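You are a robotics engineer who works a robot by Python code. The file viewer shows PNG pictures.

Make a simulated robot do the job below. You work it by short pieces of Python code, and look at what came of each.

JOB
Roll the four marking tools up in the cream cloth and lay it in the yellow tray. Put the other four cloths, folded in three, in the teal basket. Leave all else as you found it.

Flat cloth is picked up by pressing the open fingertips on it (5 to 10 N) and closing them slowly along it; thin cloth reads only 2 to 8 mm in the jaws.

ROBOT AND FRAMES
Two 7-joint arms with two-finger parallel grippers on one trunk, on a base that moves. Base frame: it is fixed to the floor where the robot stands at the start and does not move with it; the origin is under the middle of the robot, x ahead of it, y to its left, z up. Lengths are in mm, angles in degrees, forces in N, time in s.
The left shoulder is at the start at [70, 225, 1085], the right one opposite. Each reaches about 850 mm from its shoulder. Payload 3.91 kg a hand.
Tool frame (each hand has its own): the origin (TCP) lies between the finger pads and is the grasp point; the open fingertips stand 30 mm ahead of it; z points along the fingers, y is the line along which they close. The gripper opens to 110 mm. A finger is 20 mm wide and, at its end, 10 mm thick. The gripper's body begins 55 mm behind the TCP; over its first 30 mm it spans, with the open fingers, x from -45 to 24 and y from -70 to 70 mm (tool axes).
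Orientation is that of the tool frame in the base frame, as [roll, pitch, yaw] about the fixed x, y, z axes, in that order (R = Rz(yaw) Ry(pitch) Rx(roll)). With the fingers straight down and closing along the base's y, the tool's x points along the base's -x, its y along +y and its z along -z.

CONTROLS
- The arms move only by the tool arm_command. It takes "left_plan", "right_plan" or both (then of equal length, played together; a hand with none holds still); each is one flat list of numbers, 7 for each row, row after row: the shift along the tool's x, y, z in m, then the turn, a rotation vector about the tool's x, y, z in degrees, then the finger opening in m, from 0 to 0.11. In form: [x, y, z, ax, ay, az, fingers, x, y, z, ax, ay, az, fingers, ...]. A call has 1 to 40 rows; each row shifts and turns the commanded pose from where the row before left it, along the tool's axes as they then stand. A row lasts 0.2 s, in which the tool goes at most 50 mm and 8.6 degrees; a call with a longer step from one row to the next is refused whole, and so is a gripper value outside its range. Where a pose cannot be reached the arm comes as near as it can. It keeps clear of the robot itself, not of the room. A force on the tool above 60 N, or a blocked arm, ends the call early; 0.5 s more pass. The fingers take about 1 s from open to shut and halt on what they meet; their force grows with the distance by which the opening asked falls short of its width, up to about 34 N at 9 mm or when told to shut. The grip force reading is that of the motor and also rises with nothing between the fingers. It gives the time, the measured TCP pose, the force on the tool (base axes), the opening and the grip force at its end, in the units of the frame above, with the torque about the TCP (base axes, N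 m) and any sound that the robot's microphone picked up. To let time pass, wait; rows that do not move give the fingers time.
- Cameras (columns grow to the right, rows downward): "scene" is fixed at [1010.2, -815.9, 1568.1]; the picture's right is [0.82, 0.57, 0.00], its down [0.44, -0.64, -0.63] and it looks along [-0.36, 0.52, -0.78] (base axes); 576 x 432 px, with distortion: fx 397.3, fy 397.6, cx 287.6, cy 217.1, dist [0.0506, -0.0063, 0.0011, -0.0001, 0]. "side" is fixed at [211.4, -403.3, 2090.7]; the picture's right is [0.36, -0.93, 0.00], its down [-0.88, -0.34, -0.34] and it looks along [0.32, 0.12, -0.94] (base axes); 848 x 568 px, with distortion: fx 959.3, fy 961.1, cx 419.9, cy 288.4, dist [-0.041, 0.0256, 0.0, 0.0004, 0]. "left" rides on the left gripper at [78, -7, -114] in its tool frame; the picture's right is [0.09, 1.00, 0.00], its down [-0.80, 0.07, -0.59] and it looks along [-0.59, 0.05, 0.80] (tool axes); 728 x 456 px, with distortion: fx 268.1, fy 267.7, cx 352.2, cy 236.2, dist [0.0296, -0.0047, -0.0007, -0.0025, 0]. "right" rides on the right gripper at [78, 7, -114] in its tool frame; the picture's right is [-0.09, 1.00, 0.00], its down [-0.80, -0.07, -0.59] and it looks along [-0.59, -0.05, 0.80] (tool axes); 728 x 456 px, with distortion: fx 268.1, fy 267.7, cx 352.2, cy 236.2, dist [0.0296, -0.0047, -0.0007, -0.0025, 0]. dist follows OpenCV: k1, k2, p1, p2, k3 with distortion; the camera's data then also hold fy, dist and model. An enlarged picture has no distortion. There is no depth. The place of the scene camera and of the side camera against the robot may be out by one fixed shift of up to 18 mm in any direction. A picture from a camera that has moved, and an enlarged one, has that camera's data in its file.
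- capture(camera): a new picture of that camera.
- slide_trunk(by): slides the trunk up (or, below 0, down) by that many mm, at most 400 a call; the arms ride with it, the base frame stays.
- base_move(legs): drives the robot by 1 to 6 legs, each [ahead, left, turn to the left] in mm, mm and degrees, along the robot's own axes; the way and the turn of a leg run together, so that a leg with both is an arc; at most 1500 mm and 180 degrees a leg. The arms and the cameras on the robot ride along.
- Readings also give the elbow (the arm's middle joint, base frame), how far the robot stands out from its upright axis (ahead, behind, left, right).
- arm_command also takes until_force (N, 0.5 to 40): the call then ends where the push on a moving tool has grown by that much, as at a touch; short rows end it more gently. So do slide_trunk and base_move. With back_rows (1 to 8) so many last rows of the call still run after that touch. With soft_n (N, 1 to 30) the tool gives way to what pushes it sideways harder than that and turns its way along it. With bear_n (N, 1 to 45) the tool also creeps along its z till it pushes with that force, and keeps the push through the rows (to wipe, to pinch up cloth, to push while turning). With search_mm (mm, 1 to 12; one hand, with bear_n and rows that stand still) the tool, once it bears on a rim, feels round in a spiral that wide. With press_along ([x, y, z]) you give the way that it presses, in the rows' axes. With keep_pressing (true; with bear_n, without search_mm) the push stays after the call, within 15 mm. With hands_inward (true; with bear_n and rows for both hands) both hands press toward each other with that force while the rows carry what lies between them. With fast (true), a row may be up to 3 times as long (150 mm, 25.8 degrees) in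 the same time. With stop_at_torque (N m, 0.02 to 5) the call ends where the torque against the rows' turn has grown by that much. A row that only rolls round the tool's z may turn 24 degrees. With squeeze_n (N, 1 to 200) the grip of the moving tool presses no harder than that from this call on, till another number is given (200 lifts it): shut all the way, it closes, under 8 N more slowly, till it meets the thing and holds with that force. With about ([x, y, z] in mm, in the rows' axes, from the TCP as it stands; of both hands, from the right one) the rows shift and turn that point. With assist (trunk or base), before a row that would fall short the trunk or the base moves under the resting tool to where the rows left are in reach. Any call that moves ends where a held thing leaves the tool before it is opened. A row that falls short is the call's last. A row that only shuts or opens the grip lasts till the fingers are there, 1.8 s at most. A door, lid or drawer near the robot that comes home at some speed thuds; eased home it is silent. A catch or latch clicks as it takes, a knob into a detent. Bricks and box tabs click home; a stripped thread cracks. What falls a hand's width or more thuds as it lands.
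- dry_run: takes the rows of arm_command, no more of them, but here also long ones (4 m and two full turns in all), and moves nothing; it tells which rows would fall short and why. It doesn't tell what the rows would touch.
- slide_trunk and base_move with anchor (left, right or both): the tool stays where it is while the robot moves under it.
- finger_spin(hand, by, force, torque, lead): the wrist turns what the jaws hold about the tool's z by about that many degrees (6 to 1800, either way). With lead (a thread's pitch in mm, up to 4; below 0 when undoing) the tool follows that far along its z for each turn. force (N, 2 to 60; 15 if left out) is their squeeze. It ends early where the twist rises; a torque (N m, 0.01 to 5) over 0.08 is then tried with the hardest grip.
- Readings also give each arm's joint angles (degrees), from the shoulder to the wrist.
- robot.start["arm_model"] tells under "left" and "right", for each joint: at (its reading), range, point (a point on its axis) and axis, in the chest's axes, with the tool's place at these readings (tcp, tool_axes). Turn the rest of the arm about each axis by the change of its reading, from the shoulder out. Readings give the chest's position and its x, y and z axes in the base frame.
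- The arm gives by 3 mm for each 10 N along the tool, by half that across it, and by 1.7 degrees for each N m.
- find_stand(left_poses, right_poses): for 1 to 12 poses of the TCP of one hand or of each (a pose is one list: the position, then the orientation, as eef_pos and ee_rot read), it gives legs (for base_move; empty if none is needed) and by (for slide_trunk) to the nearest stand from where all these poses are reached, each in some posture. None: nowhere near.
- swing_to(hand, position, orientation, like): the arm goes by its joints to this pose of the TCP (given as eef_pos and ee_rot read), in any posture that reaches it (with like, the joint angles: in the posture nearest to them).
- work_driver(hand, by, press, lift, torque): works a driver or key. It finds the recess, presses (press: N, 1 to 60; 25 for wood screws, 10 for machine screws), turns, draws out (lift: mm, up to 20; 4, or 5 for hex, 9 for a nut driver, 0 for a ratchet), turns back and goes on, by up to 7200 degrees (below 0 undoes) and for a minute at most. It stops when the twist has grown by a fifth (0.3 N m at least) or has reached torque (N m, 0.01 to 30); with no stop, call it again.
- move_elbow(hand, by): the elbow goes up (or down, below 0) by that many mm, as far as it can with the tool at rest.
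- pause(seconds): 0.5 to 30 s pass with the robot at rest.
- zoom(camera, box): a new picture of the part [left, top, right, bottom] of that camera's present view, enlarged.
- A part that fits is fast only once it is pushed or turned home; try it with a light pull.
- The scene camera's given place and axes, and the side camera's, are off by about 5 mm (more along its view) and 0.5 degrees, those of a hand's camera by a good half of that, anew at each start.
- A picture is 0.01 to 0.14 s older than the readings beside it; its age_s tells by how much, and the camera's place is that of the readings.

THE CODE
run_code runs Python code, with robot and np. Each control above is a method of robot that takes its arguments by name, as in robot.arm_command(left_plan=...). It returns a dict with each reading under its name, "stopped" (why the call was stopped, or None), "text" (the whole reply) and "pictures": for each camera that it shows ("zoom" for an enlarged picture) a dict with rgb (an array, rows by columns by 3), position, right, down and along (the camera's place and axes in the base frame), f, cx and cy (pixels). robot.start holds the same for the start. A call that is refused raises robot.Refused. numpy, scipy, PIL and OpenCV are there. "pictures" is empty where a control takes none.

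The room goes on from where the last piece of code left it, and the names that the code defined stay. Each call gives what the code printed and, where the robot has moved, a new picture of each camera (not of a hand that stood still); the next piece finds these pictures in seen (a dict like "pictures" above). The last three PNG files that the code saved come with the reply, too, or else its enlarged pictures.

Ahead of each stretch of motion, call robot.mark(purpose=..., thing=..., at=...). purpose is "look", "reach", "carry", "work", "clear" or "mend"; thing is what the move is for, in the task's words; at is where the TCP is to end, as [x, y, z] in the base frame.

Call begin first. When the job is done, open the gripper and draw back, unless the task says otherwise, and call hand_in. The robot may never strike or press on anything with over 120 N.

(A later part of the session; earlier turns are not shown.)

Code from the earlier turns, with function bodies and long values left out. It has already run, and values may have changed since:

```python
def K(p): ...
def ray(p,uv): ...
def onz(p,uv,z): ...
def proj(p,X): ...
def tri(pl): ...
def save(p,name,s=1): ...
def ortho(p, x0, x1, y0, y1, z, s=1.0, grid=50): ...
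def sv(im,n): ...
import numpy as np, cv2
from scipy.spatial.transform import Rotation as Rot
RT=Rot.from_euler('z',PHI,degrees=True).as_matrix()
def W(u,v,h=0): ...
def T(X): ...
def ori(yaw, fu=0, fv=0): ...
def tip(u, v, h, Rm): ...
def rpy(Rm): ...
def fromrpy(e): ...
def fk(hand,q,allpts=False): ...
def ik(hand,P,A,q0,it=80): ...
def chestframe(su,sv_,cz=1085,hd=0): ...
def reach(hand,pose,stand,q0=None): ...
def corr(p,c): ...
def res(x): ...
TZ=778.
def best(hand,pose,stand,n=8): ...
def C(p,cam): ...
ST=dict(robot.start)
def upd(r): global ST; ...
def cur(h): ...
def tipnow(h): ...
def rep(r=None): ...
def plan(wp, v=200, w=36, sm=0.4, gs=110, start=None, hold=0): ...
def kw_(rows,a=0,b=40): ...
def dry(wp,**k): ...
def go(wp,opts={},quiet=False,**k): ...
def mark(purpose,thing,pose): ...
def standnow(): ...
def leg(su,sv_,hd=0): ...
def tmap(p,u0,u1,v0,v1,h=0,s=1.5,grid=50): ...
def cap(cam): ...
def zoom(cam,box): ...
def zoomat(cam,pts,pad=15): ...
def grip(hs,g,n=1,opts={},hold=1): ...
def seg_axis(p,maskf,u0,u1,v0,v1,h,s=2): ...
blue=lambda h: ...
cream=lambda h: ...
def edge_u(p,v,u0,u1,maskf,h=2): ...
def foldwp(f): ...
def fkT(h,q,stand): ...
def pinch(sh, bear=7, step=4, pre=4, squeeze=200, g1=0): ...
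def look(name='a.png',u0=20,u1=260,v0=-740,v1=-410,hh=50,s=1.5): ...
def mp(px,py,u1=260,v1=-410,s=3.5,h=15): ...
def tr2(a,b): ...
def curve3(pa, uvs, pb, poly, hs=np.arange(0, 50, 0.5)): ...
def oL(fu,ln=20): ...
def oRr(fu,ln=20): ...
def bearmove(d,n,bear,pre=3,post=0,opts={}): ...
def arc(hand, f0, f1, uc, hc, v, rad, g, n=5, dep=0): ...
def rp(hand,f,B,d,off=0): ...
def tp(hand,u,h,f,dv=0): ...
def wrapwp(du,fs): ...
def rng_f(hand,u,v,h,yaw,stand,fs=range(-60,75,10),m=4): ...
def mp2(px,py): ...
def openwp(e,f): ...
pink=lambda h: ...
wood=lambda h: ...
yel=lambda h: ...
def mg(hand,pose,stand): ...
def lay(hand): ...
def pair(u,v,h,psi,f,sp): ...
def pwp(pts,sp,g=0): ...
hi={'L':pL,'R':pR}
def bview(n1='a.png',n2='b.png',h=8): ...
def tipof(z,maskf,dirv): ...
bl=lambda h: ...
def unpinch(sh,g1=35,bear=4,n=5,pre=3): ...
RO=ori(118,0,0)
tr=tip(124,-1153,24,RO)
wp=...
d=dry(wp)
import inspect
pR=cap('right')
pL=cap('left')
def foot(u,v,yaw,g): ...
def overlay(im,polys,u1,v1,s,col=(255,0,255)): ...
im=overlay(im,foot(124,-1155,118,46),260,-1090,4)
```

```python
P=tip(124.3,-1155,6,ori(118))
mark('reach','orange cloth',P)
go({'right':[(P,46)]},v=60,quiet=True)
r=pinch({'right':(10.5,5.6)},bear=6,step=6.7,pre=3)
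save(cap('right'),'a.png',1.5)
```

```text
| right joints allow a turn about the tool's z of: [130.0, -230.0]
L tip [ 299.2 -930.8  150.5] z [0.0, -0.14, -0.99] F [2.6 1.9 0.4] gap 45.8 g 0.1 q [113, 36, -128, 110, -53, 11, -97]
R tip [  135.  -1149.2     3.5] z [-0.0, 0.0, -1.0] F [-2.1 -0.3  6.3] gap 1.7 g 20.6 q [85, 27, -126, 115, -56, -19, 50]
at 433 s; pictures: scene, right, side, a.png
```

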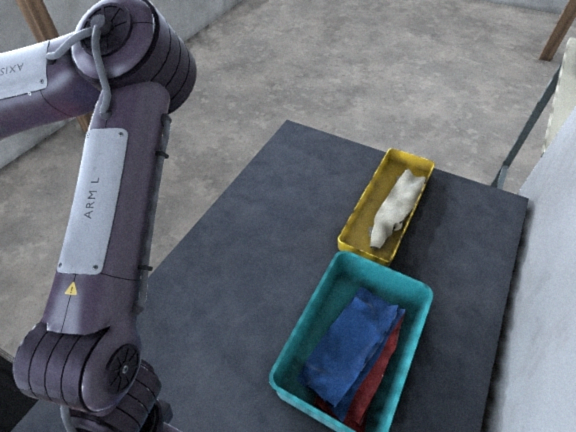

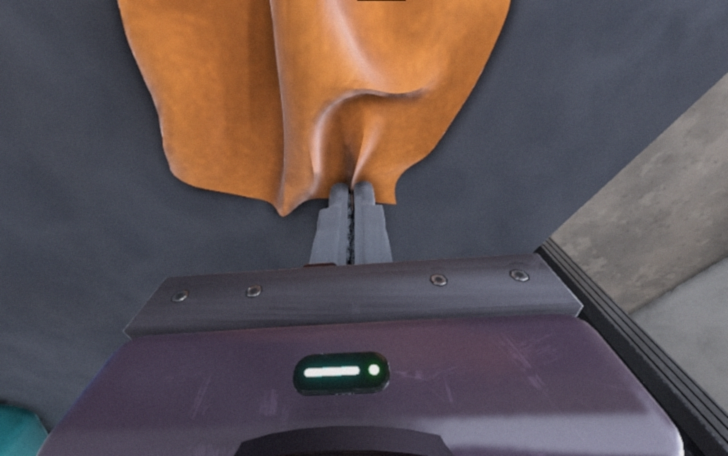

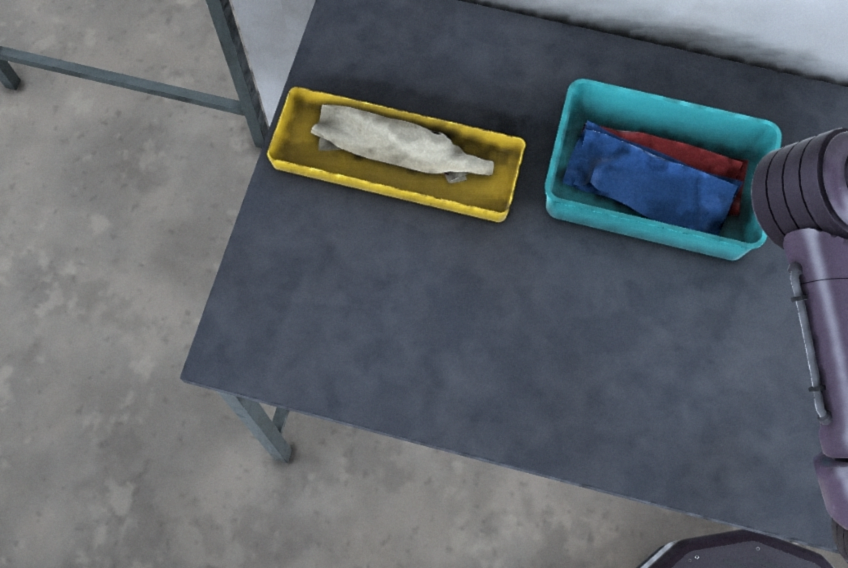

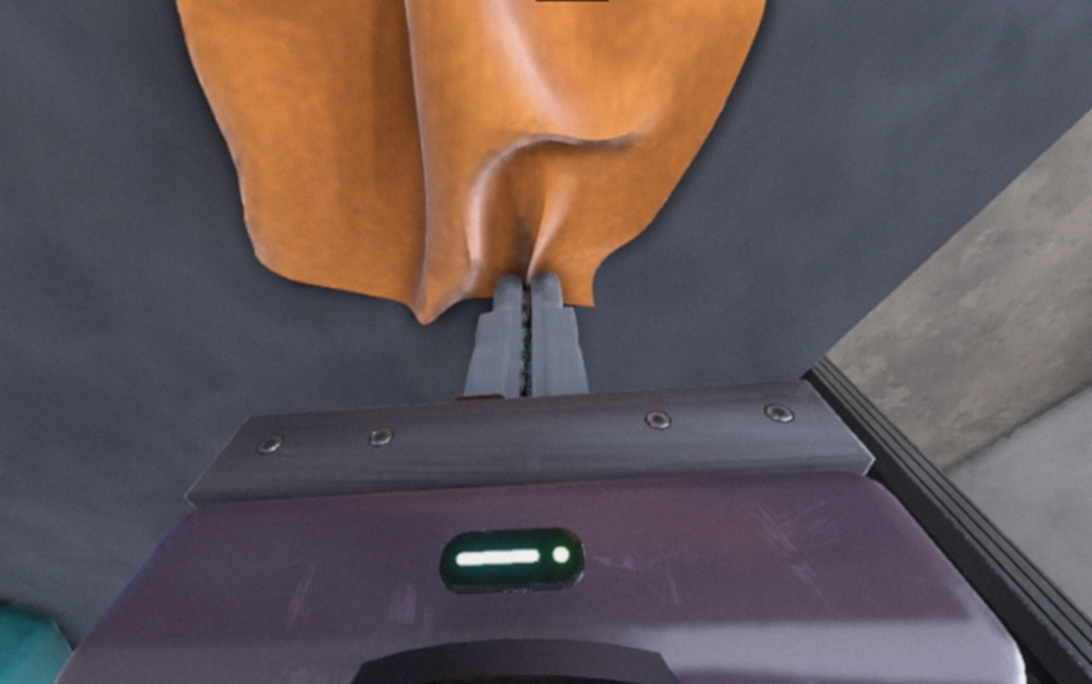

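```python
for psi in (95,110,125,140):
    out=[]
    for dv in (-200,-150,-100,-50,0):
        st=(-150,-600,1265,0)
        a=np.radians(psi-90);Rr=(85,-600+dv);Ll=(Rr[0]+172*np.cos(a),Rr[1]+172*np.sin(a))
        out.append((dv,mg('right',tip(*Rr,4,ori(psi)),st),mg('left',tip(*Ll,4,ori(psi)),st)))
    print(psi,out)
for sv_ in (-500,-550,-600):
    st=(-135,sv_,1265,0);o=[]
    for p in [(505,-587,300,180,25),(374,-587,200,180,12),(419,-587,40,180,2)]:
        a,b=pair(*p,159);o.append((mg('left',a,st),mg('right',b,st)))
    print(sv_,o)
```

```text
95 [(-200, 15, -25), (-150, 18, 5), (-100, 14, 13), (-50, 11, 21), (0, 9, 23)]
110 [(-200, 15, 5), (-150, 18, 12), (-100, 15, 22), (-50, 12, 25), (0, 10, 24)]
125 [(-200, 15, 14), (-150, 18, 21), (-100, 16, 24), (-50, 13, 26), (0, 11, 25)]
140 [(-200, 15, 19), (-150, 17, 22), (-100, 17, 23), (-50, 14, 24), (0, 12, 25)]
-500 [(12, 15), (11, 13), (18, 22)]
-550 [(13, 14), (11, 12), (20, 21)]
-600 [(13, 13), (12, 12), (21, 20)]
at 433 s; pictures: none, as the robot has not moved
```

```python
def Rf(psi,f):
    b=np.radians(psi-180);ax=RT@np.array([np.sin(b),-np.cos(b),0.]);return Rot.from_rotvec(ax*np.radians(f)).as_matrix()@ori(psi)
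wp={'right':[(tip(140,-1160,60,Rf(116,5)),0,120),(tip(185,-1225,260,Rf(108,16)),0),(tip(235,-1255,430,Rf(102,22)),0)]}
d=dry(wp,v=220)
if 'every row' in d['text']:
    mark('work','orange cloth (lift it so the crumples fall out)',wp['right'][-1][0])
    r=go(wp,v=220)
    save(cap('right'),'a.png',1.5)
```

```text
dry 14 rows: every row is in reach
  | right joints allow a turn about the tool's z of: [120.0, -220.0]
L tip [ 299.5 -930.7  150.2] z [0.0, -0.14, -0.99] F [-0.   1.6 -0.7] gap 45.8 g 0.2 q [113, 36, -128, 110, -54, 11, -97]
R tip [  233.  -1256.6   426.6] z [0.08, -0.36, -0.93] F [-1.2 -0.2 -1.4] gap 1.7 g 20.1 q [162, 18, -133, 114, -79, 44, 49]
at 437 s; pictures: scene, right, side, a.png
```

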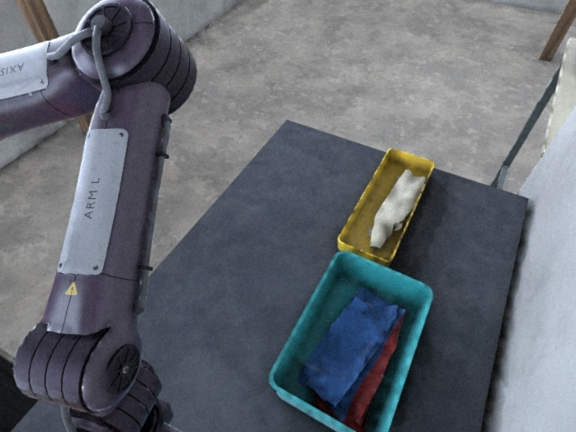

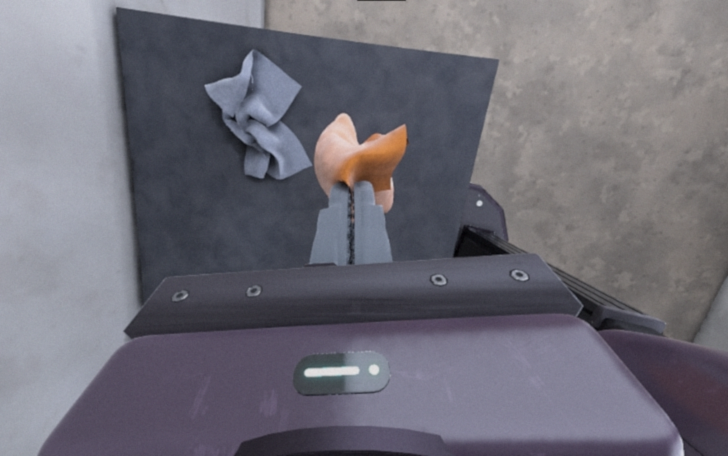

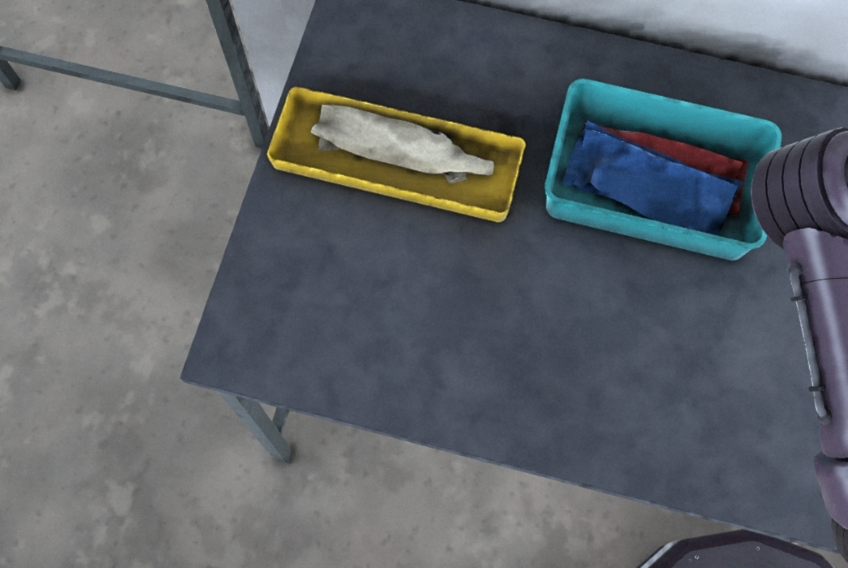

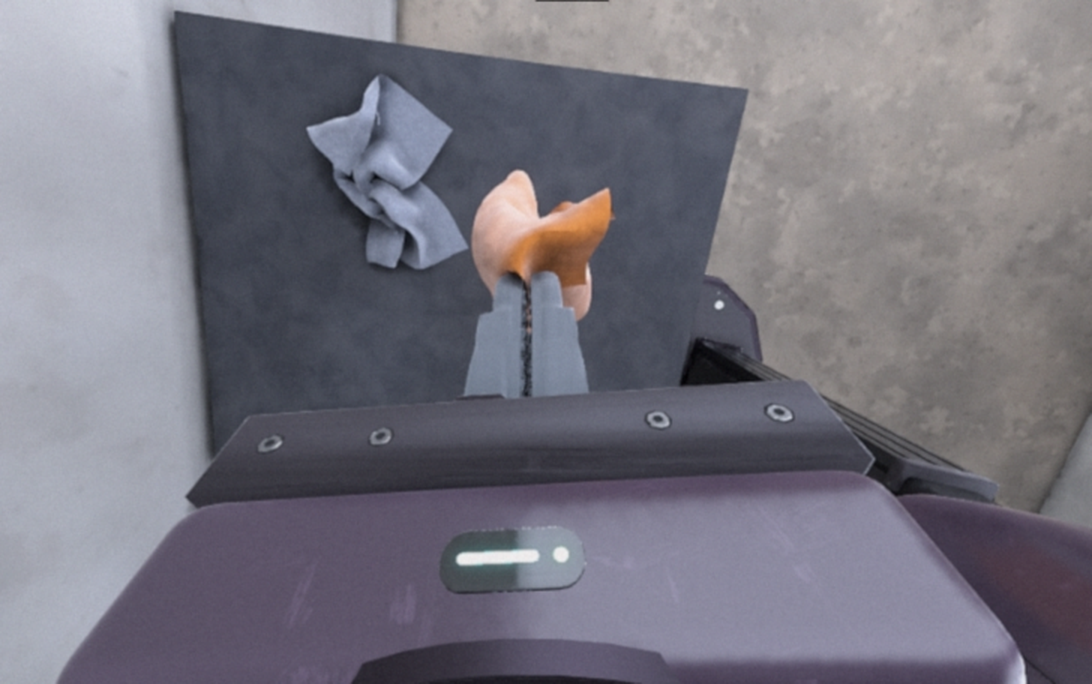

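```python
hi['G1']=cap('right');hi['G1z']=zoom('right',[185,35,335,195]);hi['O1z']=zoom('right',[290,90,440,240])
L=leg(-150,-590,-6);print(L)
robot.mark(purpose='carry',thing='orange cloth',at=[float(x) for x in cur('right')[0]+W(17,422)-W(0,0)])
r=upd(robot.base_move(legs=[L]));rep(r);print(standnow())
t=tipnow('right')
z=zoomat('scene',[(t[0]-90,t[1]-90,0),(t[0]+90,t[1]+90,0),(t[0]-90,t[1]-90,460),(t[0]+90,t[1]+90,460),(t[0]-90,t[1]+90,460)],10);save(z,'a.png',1.3)
save(hi['G1z'],'b.png');save(hi['O1z'],'c.png')
```

```text
[-27.533789955666702, 421.5924845473285, 0.049999999999999656]
L tip [ 316.6 -510.8  150.4] z [0.0, -0.14, -0.99] F [ 1.5  3.5 -0.2] gap 45.8 g 0.0 q [113, 36, -128, 110, -53, 11, -97]
R tip [ 250.2 -837.5  426.3] z [0.08, -0.36, -0.93] F [-0.1  0.7 -0.4] gap 1.7 g 20.3 q [162, 18, -133, 114, -79, 44, 49]
(array([-144.3, -591.3]), -5.949999999999999, 1264.6)
at 442 s; pictures: scene, right, left, side, a.png, b.png, c.png
```

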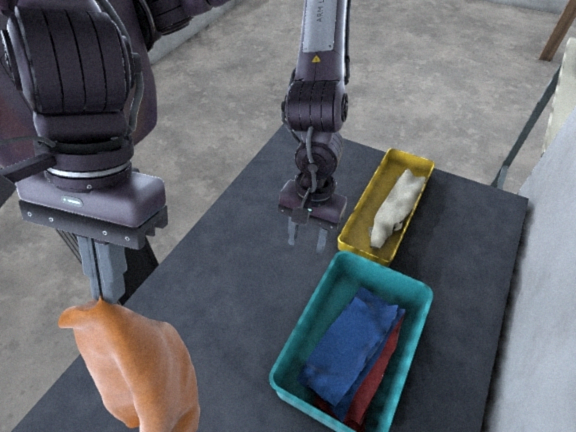

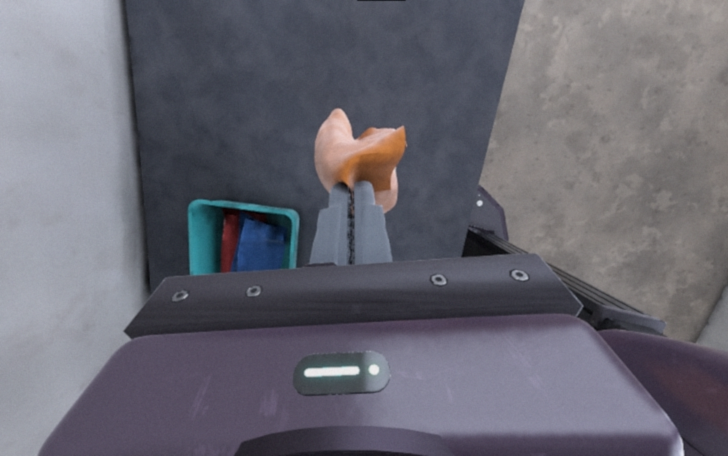

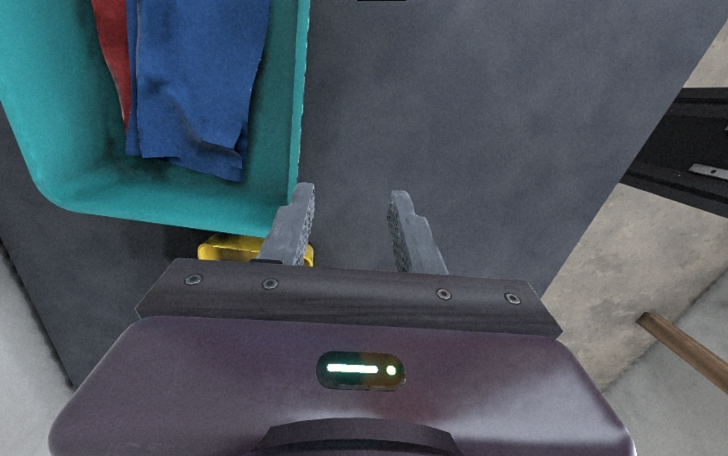

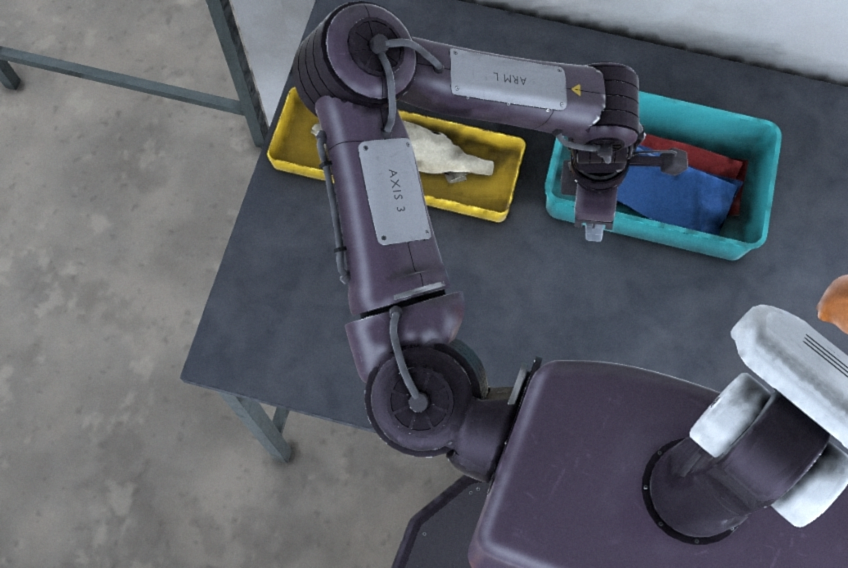

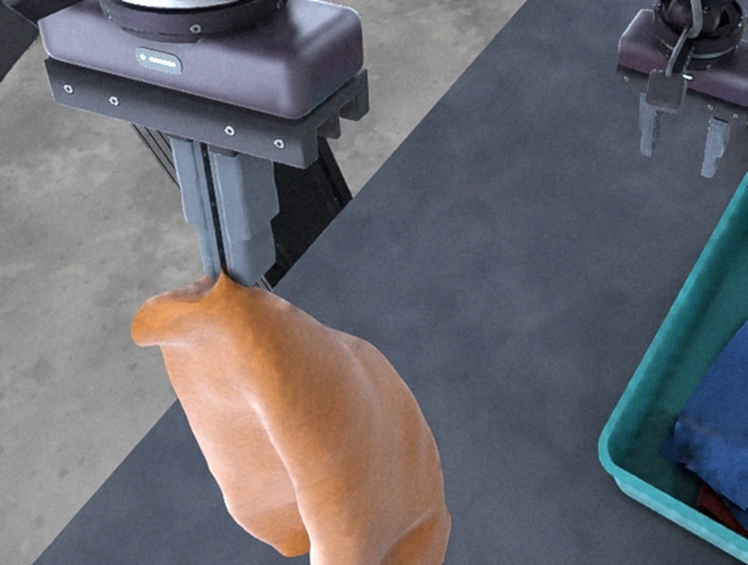

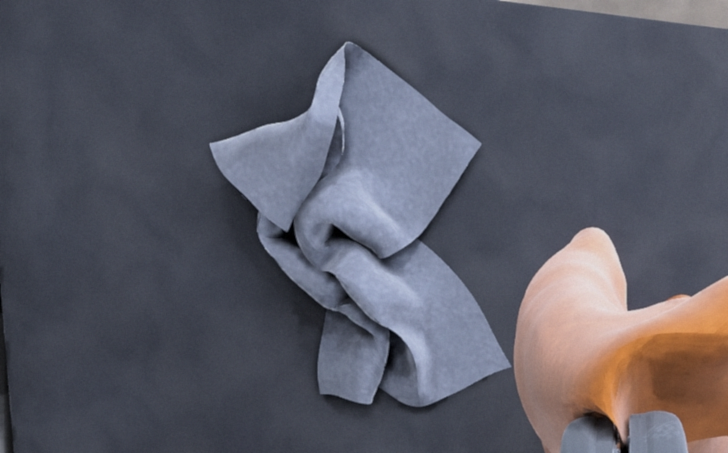

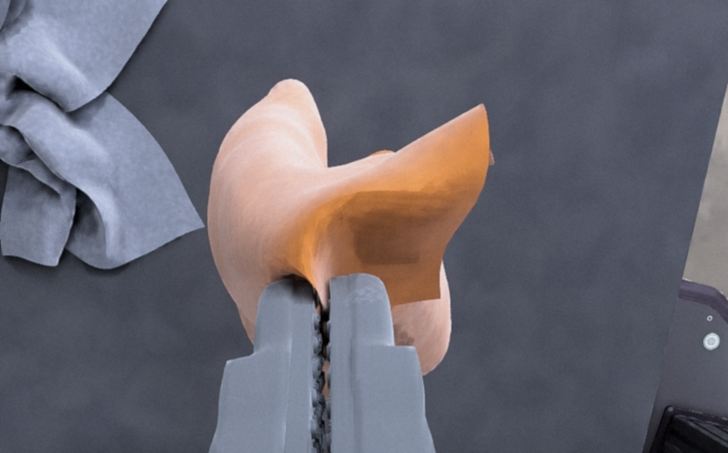

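```python
wp={'left':[(tip(270,-665,225,Rf(92,78)),46)]}
d=dry(wp)
print(mg('left',wp['left'][0][0],(-144,-591,1265,-6)))
if 'every row' in d['text']:
    mark('reach','orange cloth (second corner)',wp['left'][0][0])
    r=go(wp)
    pL=cap('left');save(pL,'a.png',1.5)
```

```text
dry 12 rows: every row is in reach
29
  | left joints allow a turn about the tool's z of: [60.0, -300.0]
L tip [ 270.1 -662.6  225.1] z [0.04, -0.98, -0.2] F [-0.1  1.5 -0.7] gap 45.8 g 0.1 q [81, 56, -120, 116, 11, 20, -117]
R tip [ 250.4 -834.4  426.7] z [0.08, -0.36, -0.93] F [-1.7  1.4 -0.5] gap 1.7 g 20.8 q [162, 18, -133, 114, -79, 44, 49]
at 448 s; pictures: scene, left, side, a.png
```

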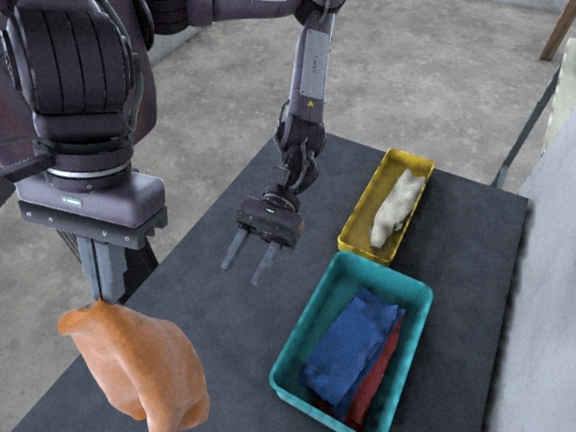

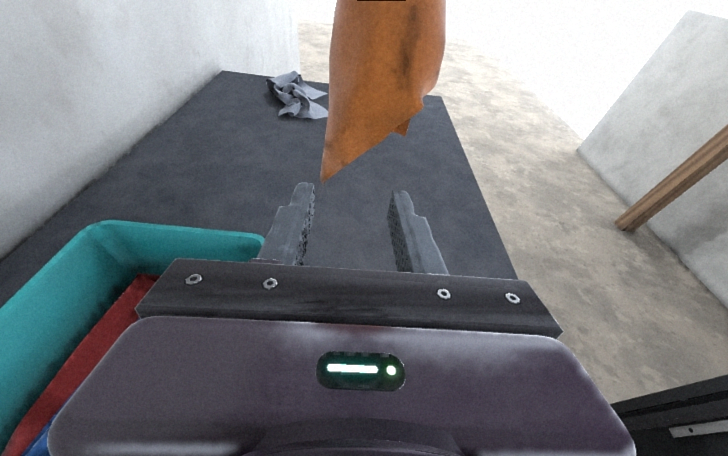

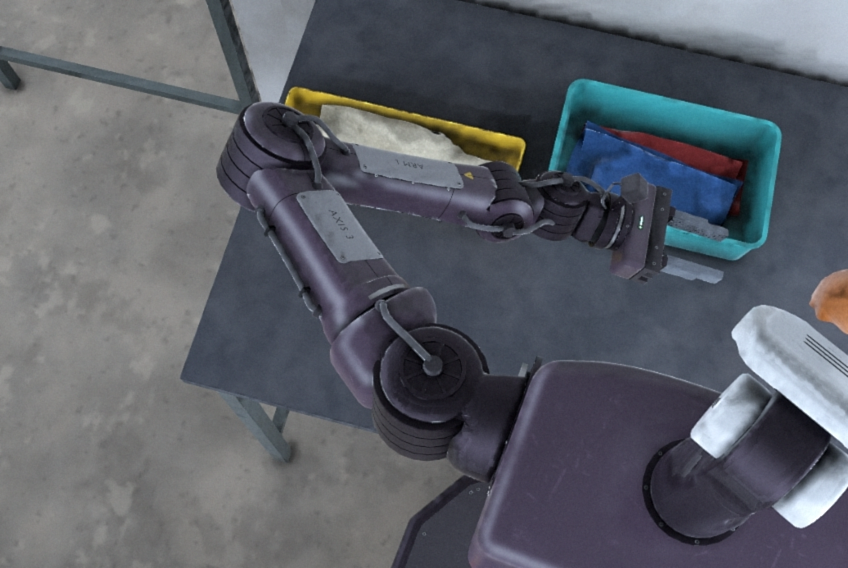

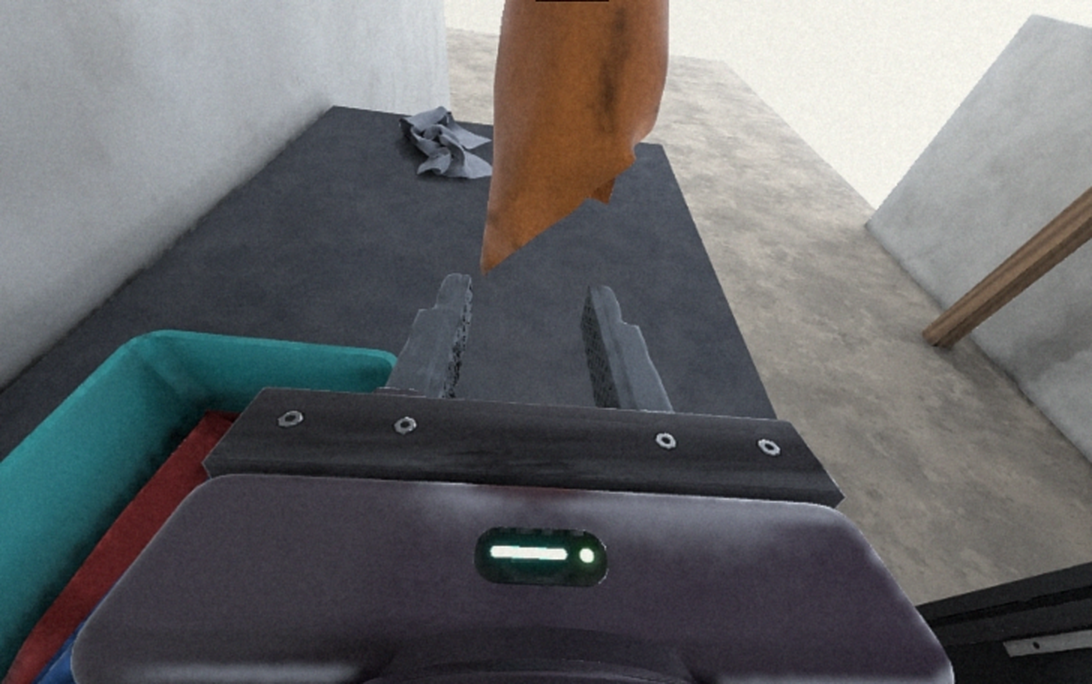

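```python
zL=zoom('left',[280,0,480,200]);zS=zoom('scene',[40,270,240,432]);zR=zoom('right',[290,90,440,240]);zD=zoom('side',[770,240,848,360])
save(zL,'a.png',2);save(zS,'b.png',1.6);sv(np.hstack([zR['rgb'],cv2.resize(zD['rgb'],(int(zD['rgb'].shape[1]*456/zD['rgb'].shape[0]),456))]) if zR['rgb'].shape[0]==456 else zR['rgb'],'c.png')
print([z['rgb'].shape for z in(zL,zS,zR,zD)])
```

```text
[(453, 728, 3), (435, 576, 3), (453, 728, 3), (572, 848, 3)]
at 448 s; pictures: a.png, b.png, c.png
```

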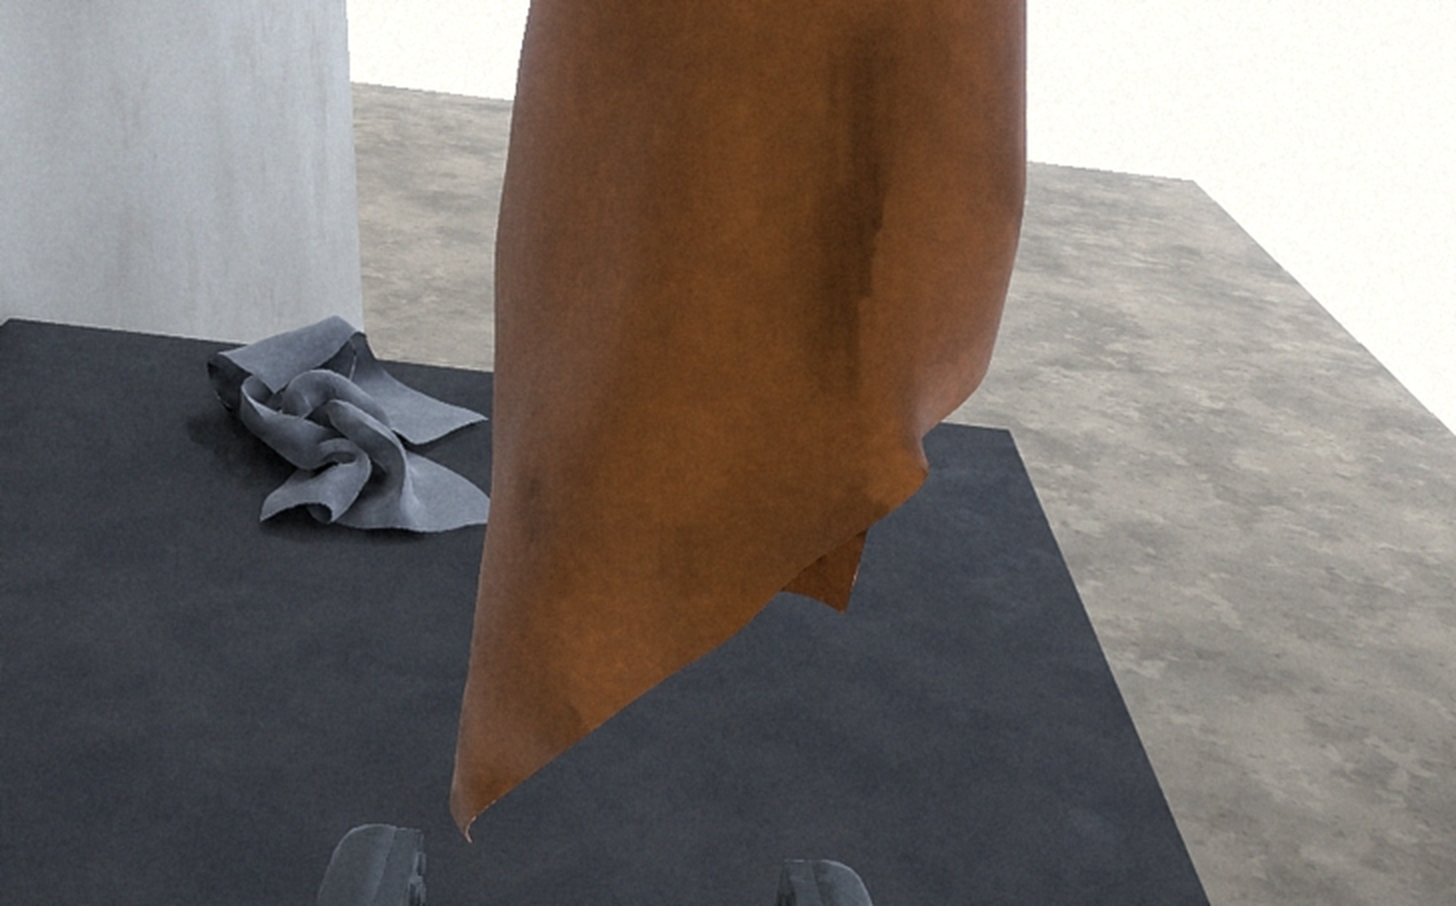

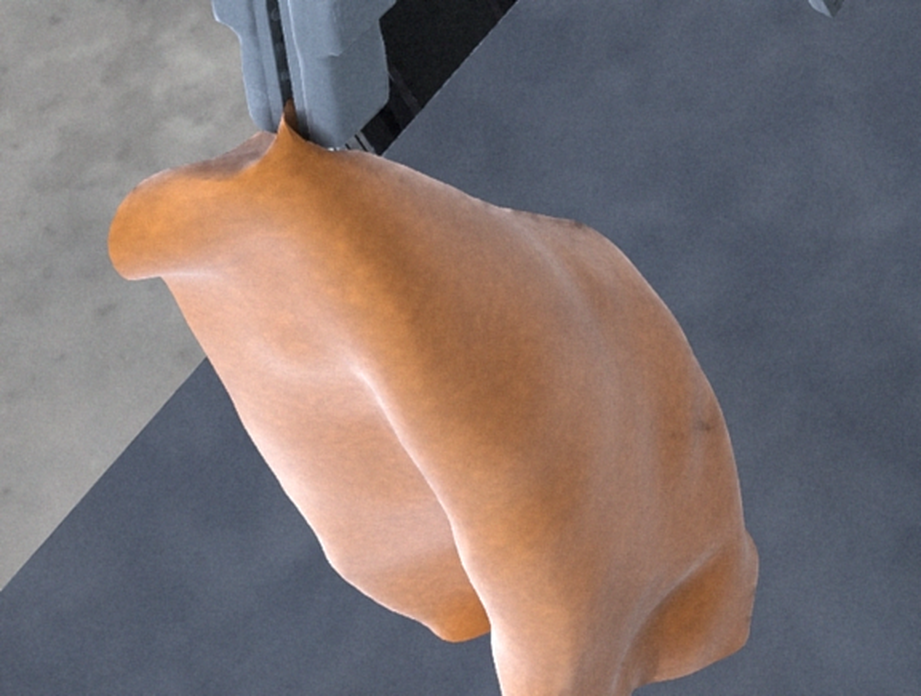

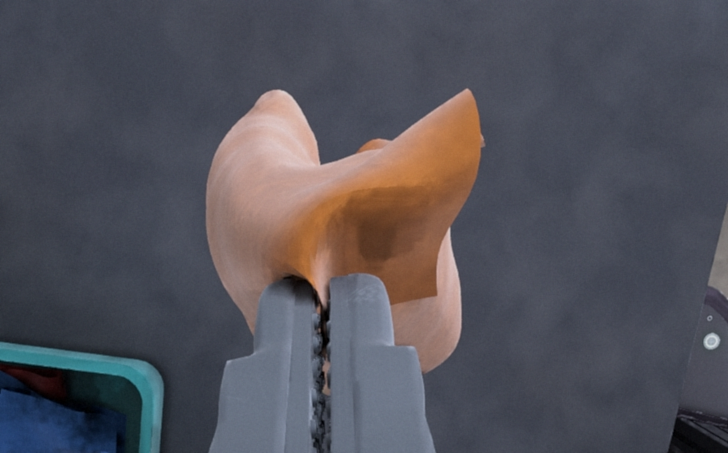

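```python
def tr(*pl):
    X,e=tri(list(pl));return T(X),e
print('bottom',tr((zL,[234,420]),(zR,[275,90])))
print('c2',tr((zL,[423,305]),(zR,[483,140])),tr((zL,[423,305]),(zR,[378,140])))
print('lobe',tr((zL,[492,190]),(zR,[455,345])))
print('kink',tr((zL,[463,233]),(zS,[755/1.6,560/1.6])),tr((zL,[463,233]),(zS,[745/1.6,645/1.6])))
print('lobe2',tr((zS,[450/1.6,640/1.6]),(zR,[378,140])))
print('top wing',tr((zS,[125/1.6,275/1.6]),(zR,[468,90])))
save(zD,'a.png')
sv(cv2.convertScaleAbs(zoom('left',[370,0,460,145])['rgb'],alpha=1.8),'b.png')
```

```text
bottom (array([ 314.6, -932.2,   23.1]), [2.8, 2.8])
c2 (array([ 194.2, -904.8,  148. ]), [3.3, 3.3]) (array([ 222.1, -892.9,  156.1]), [21.8, 21.8])
lobe (array([ 200.6, -812.2,  245.1]), [0.7, 0.7])
kink (array([ 266.1, -824.9,  207. ]), [63.9, 63.9]) (array([ 268.9, -844.9,  199.3]), [70.9, 70.9])
lobe2 (array([ 243.5, -896.8,  158.8]), [0.1, 0.1])
top wing (array([ 230.9, -882.7,  413.6]), [0.8, 0.8])
at 448 s; pictures: a.png, b.png
```

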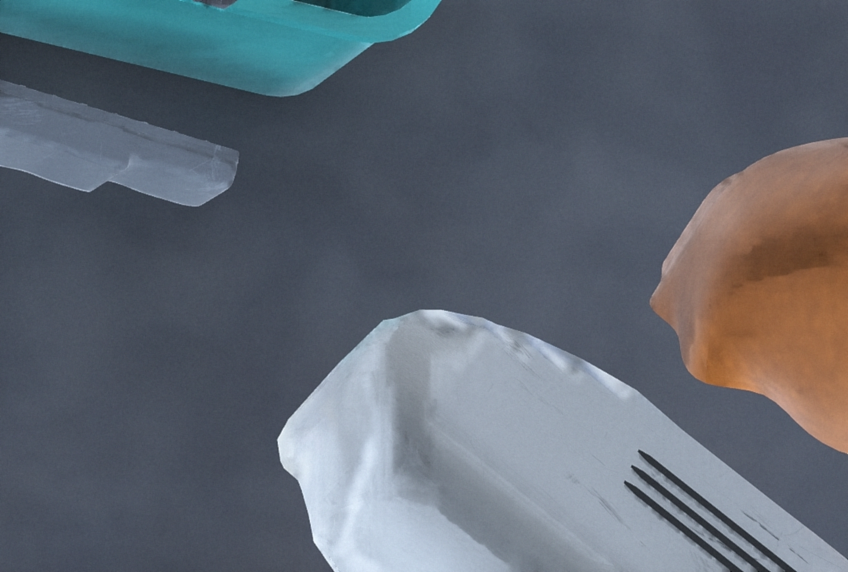

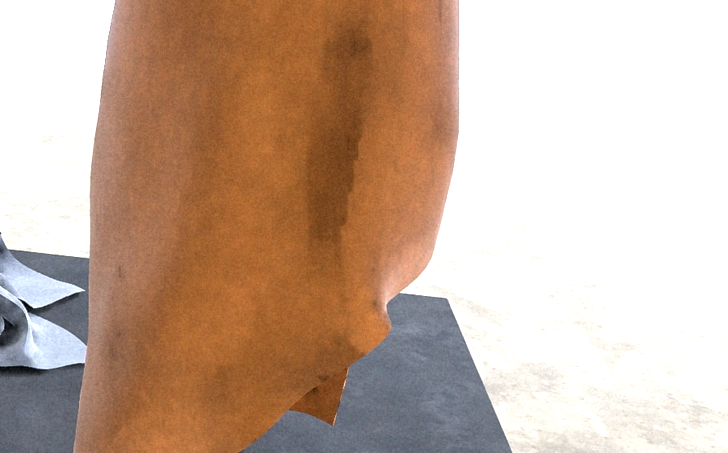

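```python
st=(-144,-591,1265,-6)
for f in(0,10,20,30):
    print(f,[mg('right',tip(u,v,h,Rf(ps,f)),st) for (u,v,h,ps) in[(200,-820,445,170),(200,-800,445,240),(220,-780,445,240),(130,-760,200,240),(290,-740,5,236)]])
print([mg('left',tip(u,v,h,Rf(ps,f)),st) for (u,v,h,ps,f) in[(220,-620,110,90,60),(220,-720,80,90,60),(130,-410,200,90,10),(290,-390,10,90,0),(147,-644,4,236,0),(147,-644,4,220,0)]])
wp={'right':[(tip(205,-825,442,Rf(170,20)),0),(tip(200,-805,445,Rf(240,18)),0)],'left':[(tip(245,-620,170,Rf(91,70)),46),(tip(220,-600,120,Rf(90,62)),50)]}
d=dry(wp)
```

```text
0 [1, 1, 2, 3, 24]
10 [1, 1, 2, -17, 24]
20 [1, 1, 3, -38, 23]
30 [1, 4, 7, -72, 22]
[25, 25, -56, 18, 11, 13]
dry 22 rows: every row is in reach
at 448 s; pictures: scene, side
```

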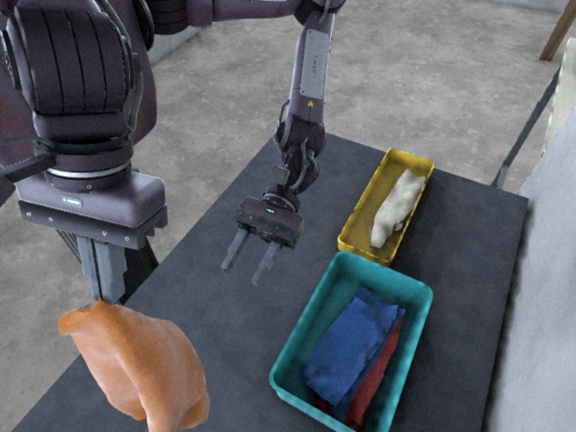

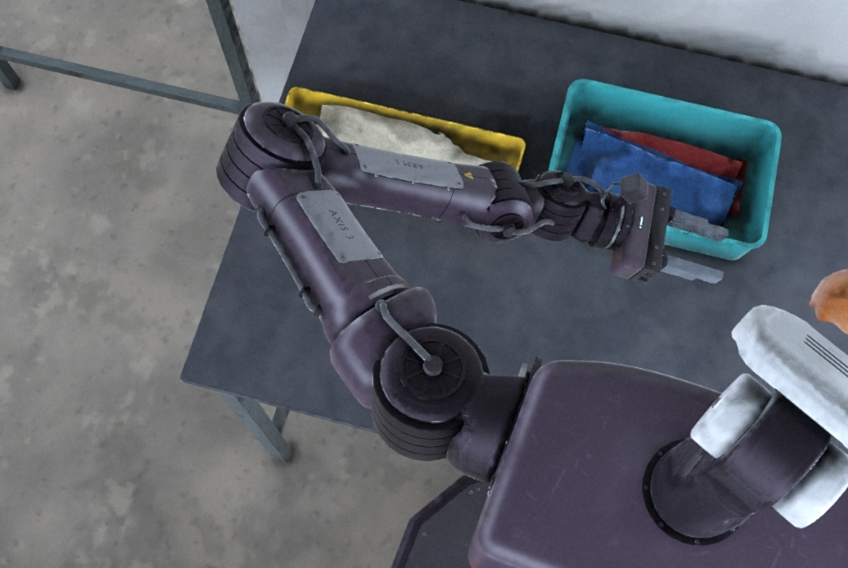

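```python
print({k:ST[k] for k in ST if 'trunk' in k or 'stands' in k})
for cz in(1315,1365,1400):
    st=(-144,-591,cz,-6);dz=cz-1265
    print(cz,'R',[mg('right',tip(u,v,h,Rf(ps,f)),st) for (u,v,h,ps,f) in[(230,-820,410+dz,170,20),(230,-800,410+dz,240,20),(140,-790,190,240,0),(300,-790,5,236,0)]],
      'L',[mg('left',tip(u,v,h,Rf(ps,f)),st) for (u,v,h,ps,f) in[(240,-620,60+dz,90,70),(240,-720,40+dz,90,70),(140,-440,190,90,0),(300,-440,10,90,0),(157,-694,4,236,0),(157,-694,4,220,0)]])
```

```text
{'trunk travel left (down, up)': [-760.0, 180.0], 'stands out': [470.0, 260.0, 540.0, 380.0]}
1315 R [1, 4, 8, 21] L [23, 23, 1, 18, 15, 16]
1365 R [1, 4, 13, 19] L [23, 23, 7, 16, 20, 20]
1400 R [1, 4, 18, 18] L [23, 23, 12, 15, 19, 18]
at 448 s; pictures: none, as the robot has not moved
```

```python
mark('work','orange cloth (raise and turn it to offer its bottom corner)',tip(230,-820,505,Rf(240,18)))
r=upd(robot.slide_trunk(by=120));rep(r)
wp={'right':[(tip(228,-828,520,Rf(170,20)),0),(tip(230,-820,505,Rf(240,18)),0)],'left':[(tip(250,-630,255,Rf(91,74)),46),(tip(240,-620,165,Rf(90,70)),50)]}
d=dry(wp)
if 'every row' in d['text']:
    r=go(wp)
    pL=cap('left');zL=zoom('left',[250,0,470,240]);save(zL,'a.png',1.6)
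    t=tipnow('right')
    zS=zoomat('scene',[(t[0]-90,t[1]-60,60),(t[0]+90,t[1]+160,60),(t[0]-90,t[1]-60,500),(t[0]+90,t[1]+90,500),(t[0]-90,t[1]+120,500)],10);save(zS,'b.png',1.6)
```

```text
L tip [ 270.7 -662.4  344.8] z [0.04, -0.98, -0.2] F [1.7 2.  1.1] gap 45.8 g 0.1 q [82, 56, -121, 116, 12, 20, -116]
R tip [ 251.5 -834.7  546. ] z [0.08, -0.36, -0.93] F [-0.9  0.4 -1.2] gap 1.7 g 20.6 q [162, 18, -133, 114, -79, 44, 49]
dry 22 rows: every row is in reach
  | left joints allow a turn about the tool's z of: [50.0, -350.0]
  | right joints allow a turn about the tool's z of: [260.0, -80.0]
L tip [ 239.3 -620.5  165.1] z [0.0, -0.94, -0.34] F [ 1.3  1.2 -0.2] gap 48.7 g 0.2 q [63, 48, -124, 97, 15, 25, -130]
R tip [ 229.3 -820.5  505.8] z [0.16, 0.27, -0.95] F [-0.2  0.2  0.8] gap 1.7 g 20.3 q [152, 62, -123, 126, -73, 36, -89]
at 456 s; pictures: scene, right, left, side, a.png, b.png
```

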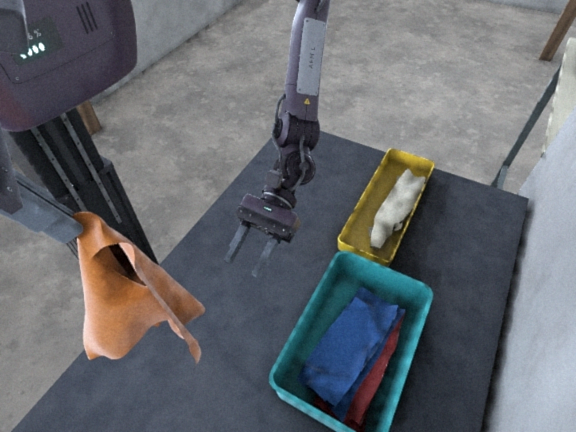

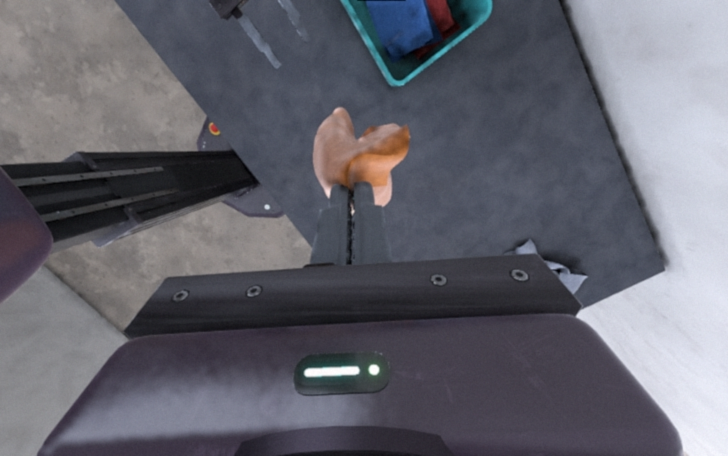

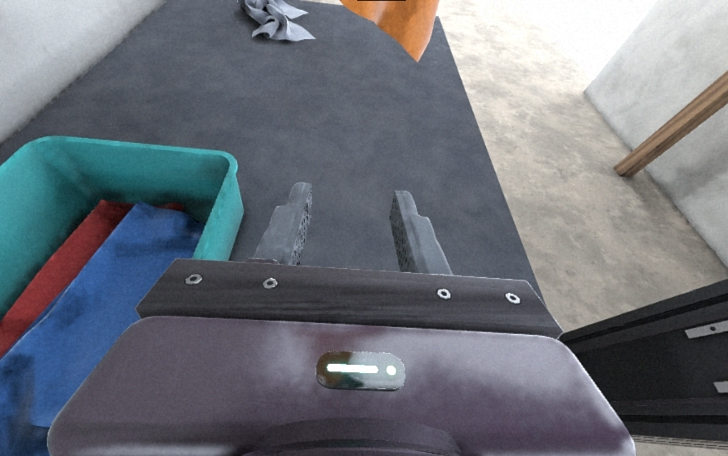

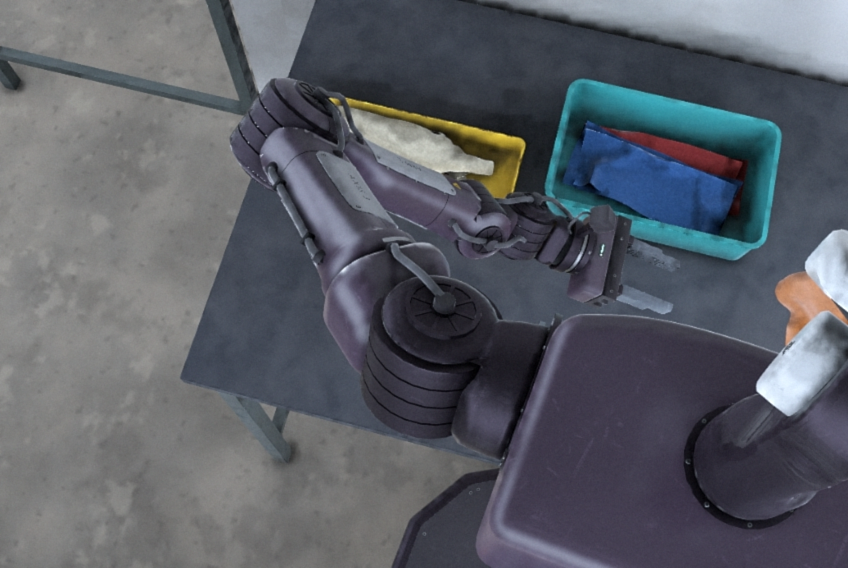

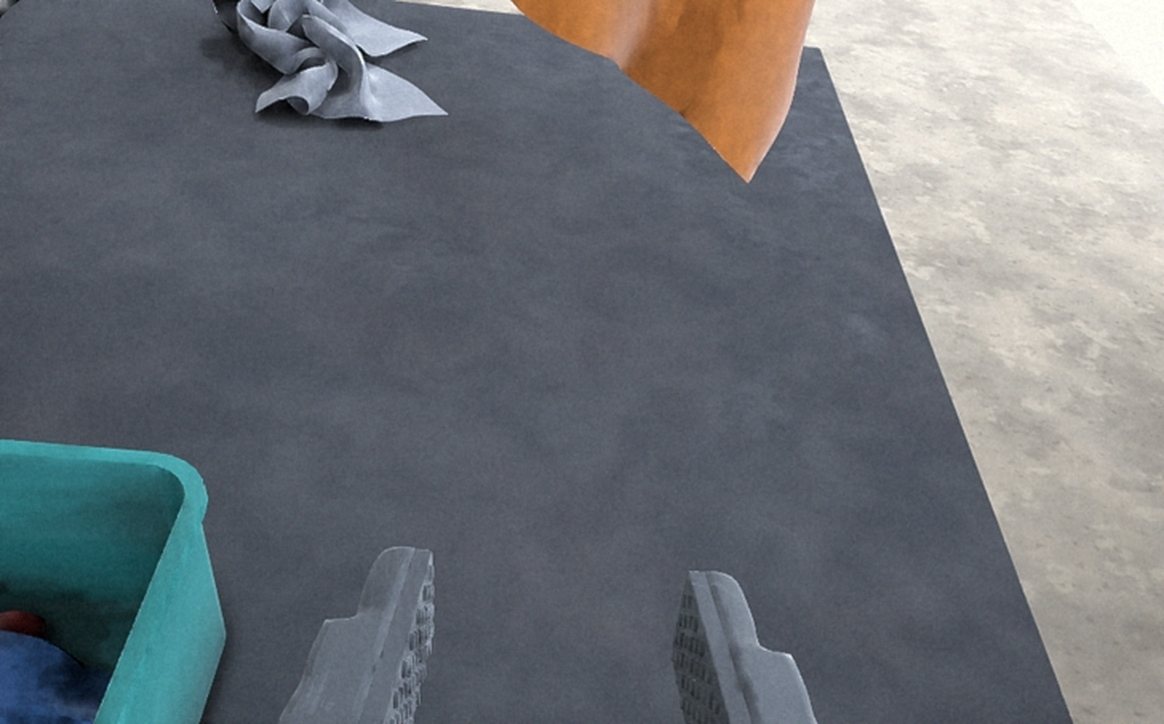

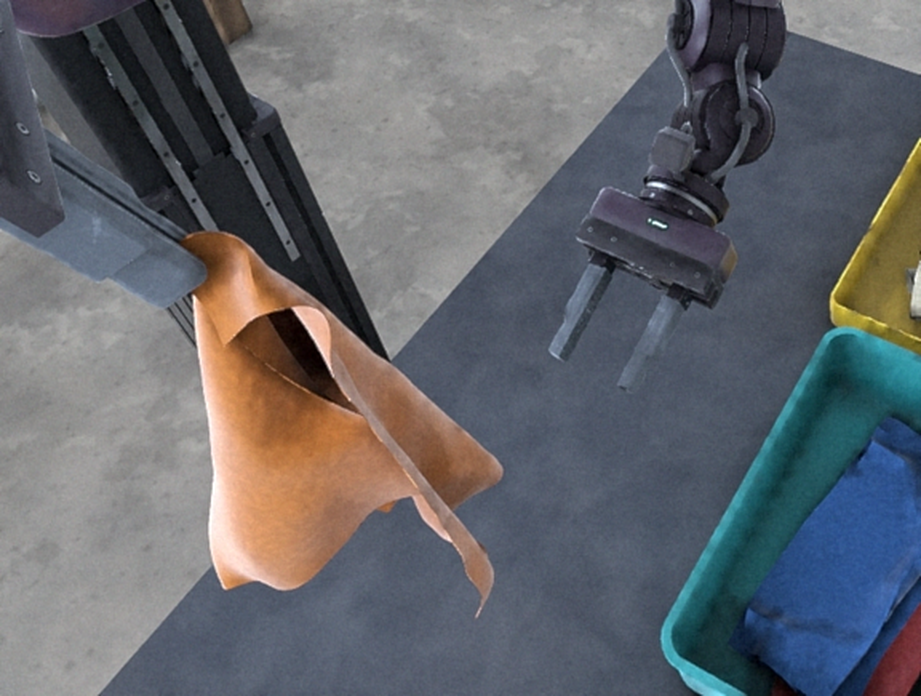

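```python
zR=zoom('right',[290,90,440,240]);zD=zoom('side',[760,240,848,360])
save(zR,'a.png',1.3);save(zD,'b.png')
print(tr((zL,[749/1.6,181/1.6]),(zS,[501/1.6,474/1.6])))
pRr=cap('right');print(tr((zL,[749/1.6,181/1.6]),(pRr,[339,108])))
pD=cap('side');print(tr((zL,[749/1.6,181/1.6]),(pD,[777,284])))
print('O4',tr((zS,[477/1.6,617/1.6]),(pRr,[410,135])))
```

```text
(array([ 218.2, -723.8,  191.7]), [21.3, 21.3])
(array([ 228.9, -725.7,  201.4]), [30.1, 30.1])
(array([ 225.3, -719.7,  220.3]), [29.4, 29.4])
O4 (array([ 315.5, -824.6,  278.7]), [0.6, 0.6])
at 456 s; pictures: a.png, b.png
```

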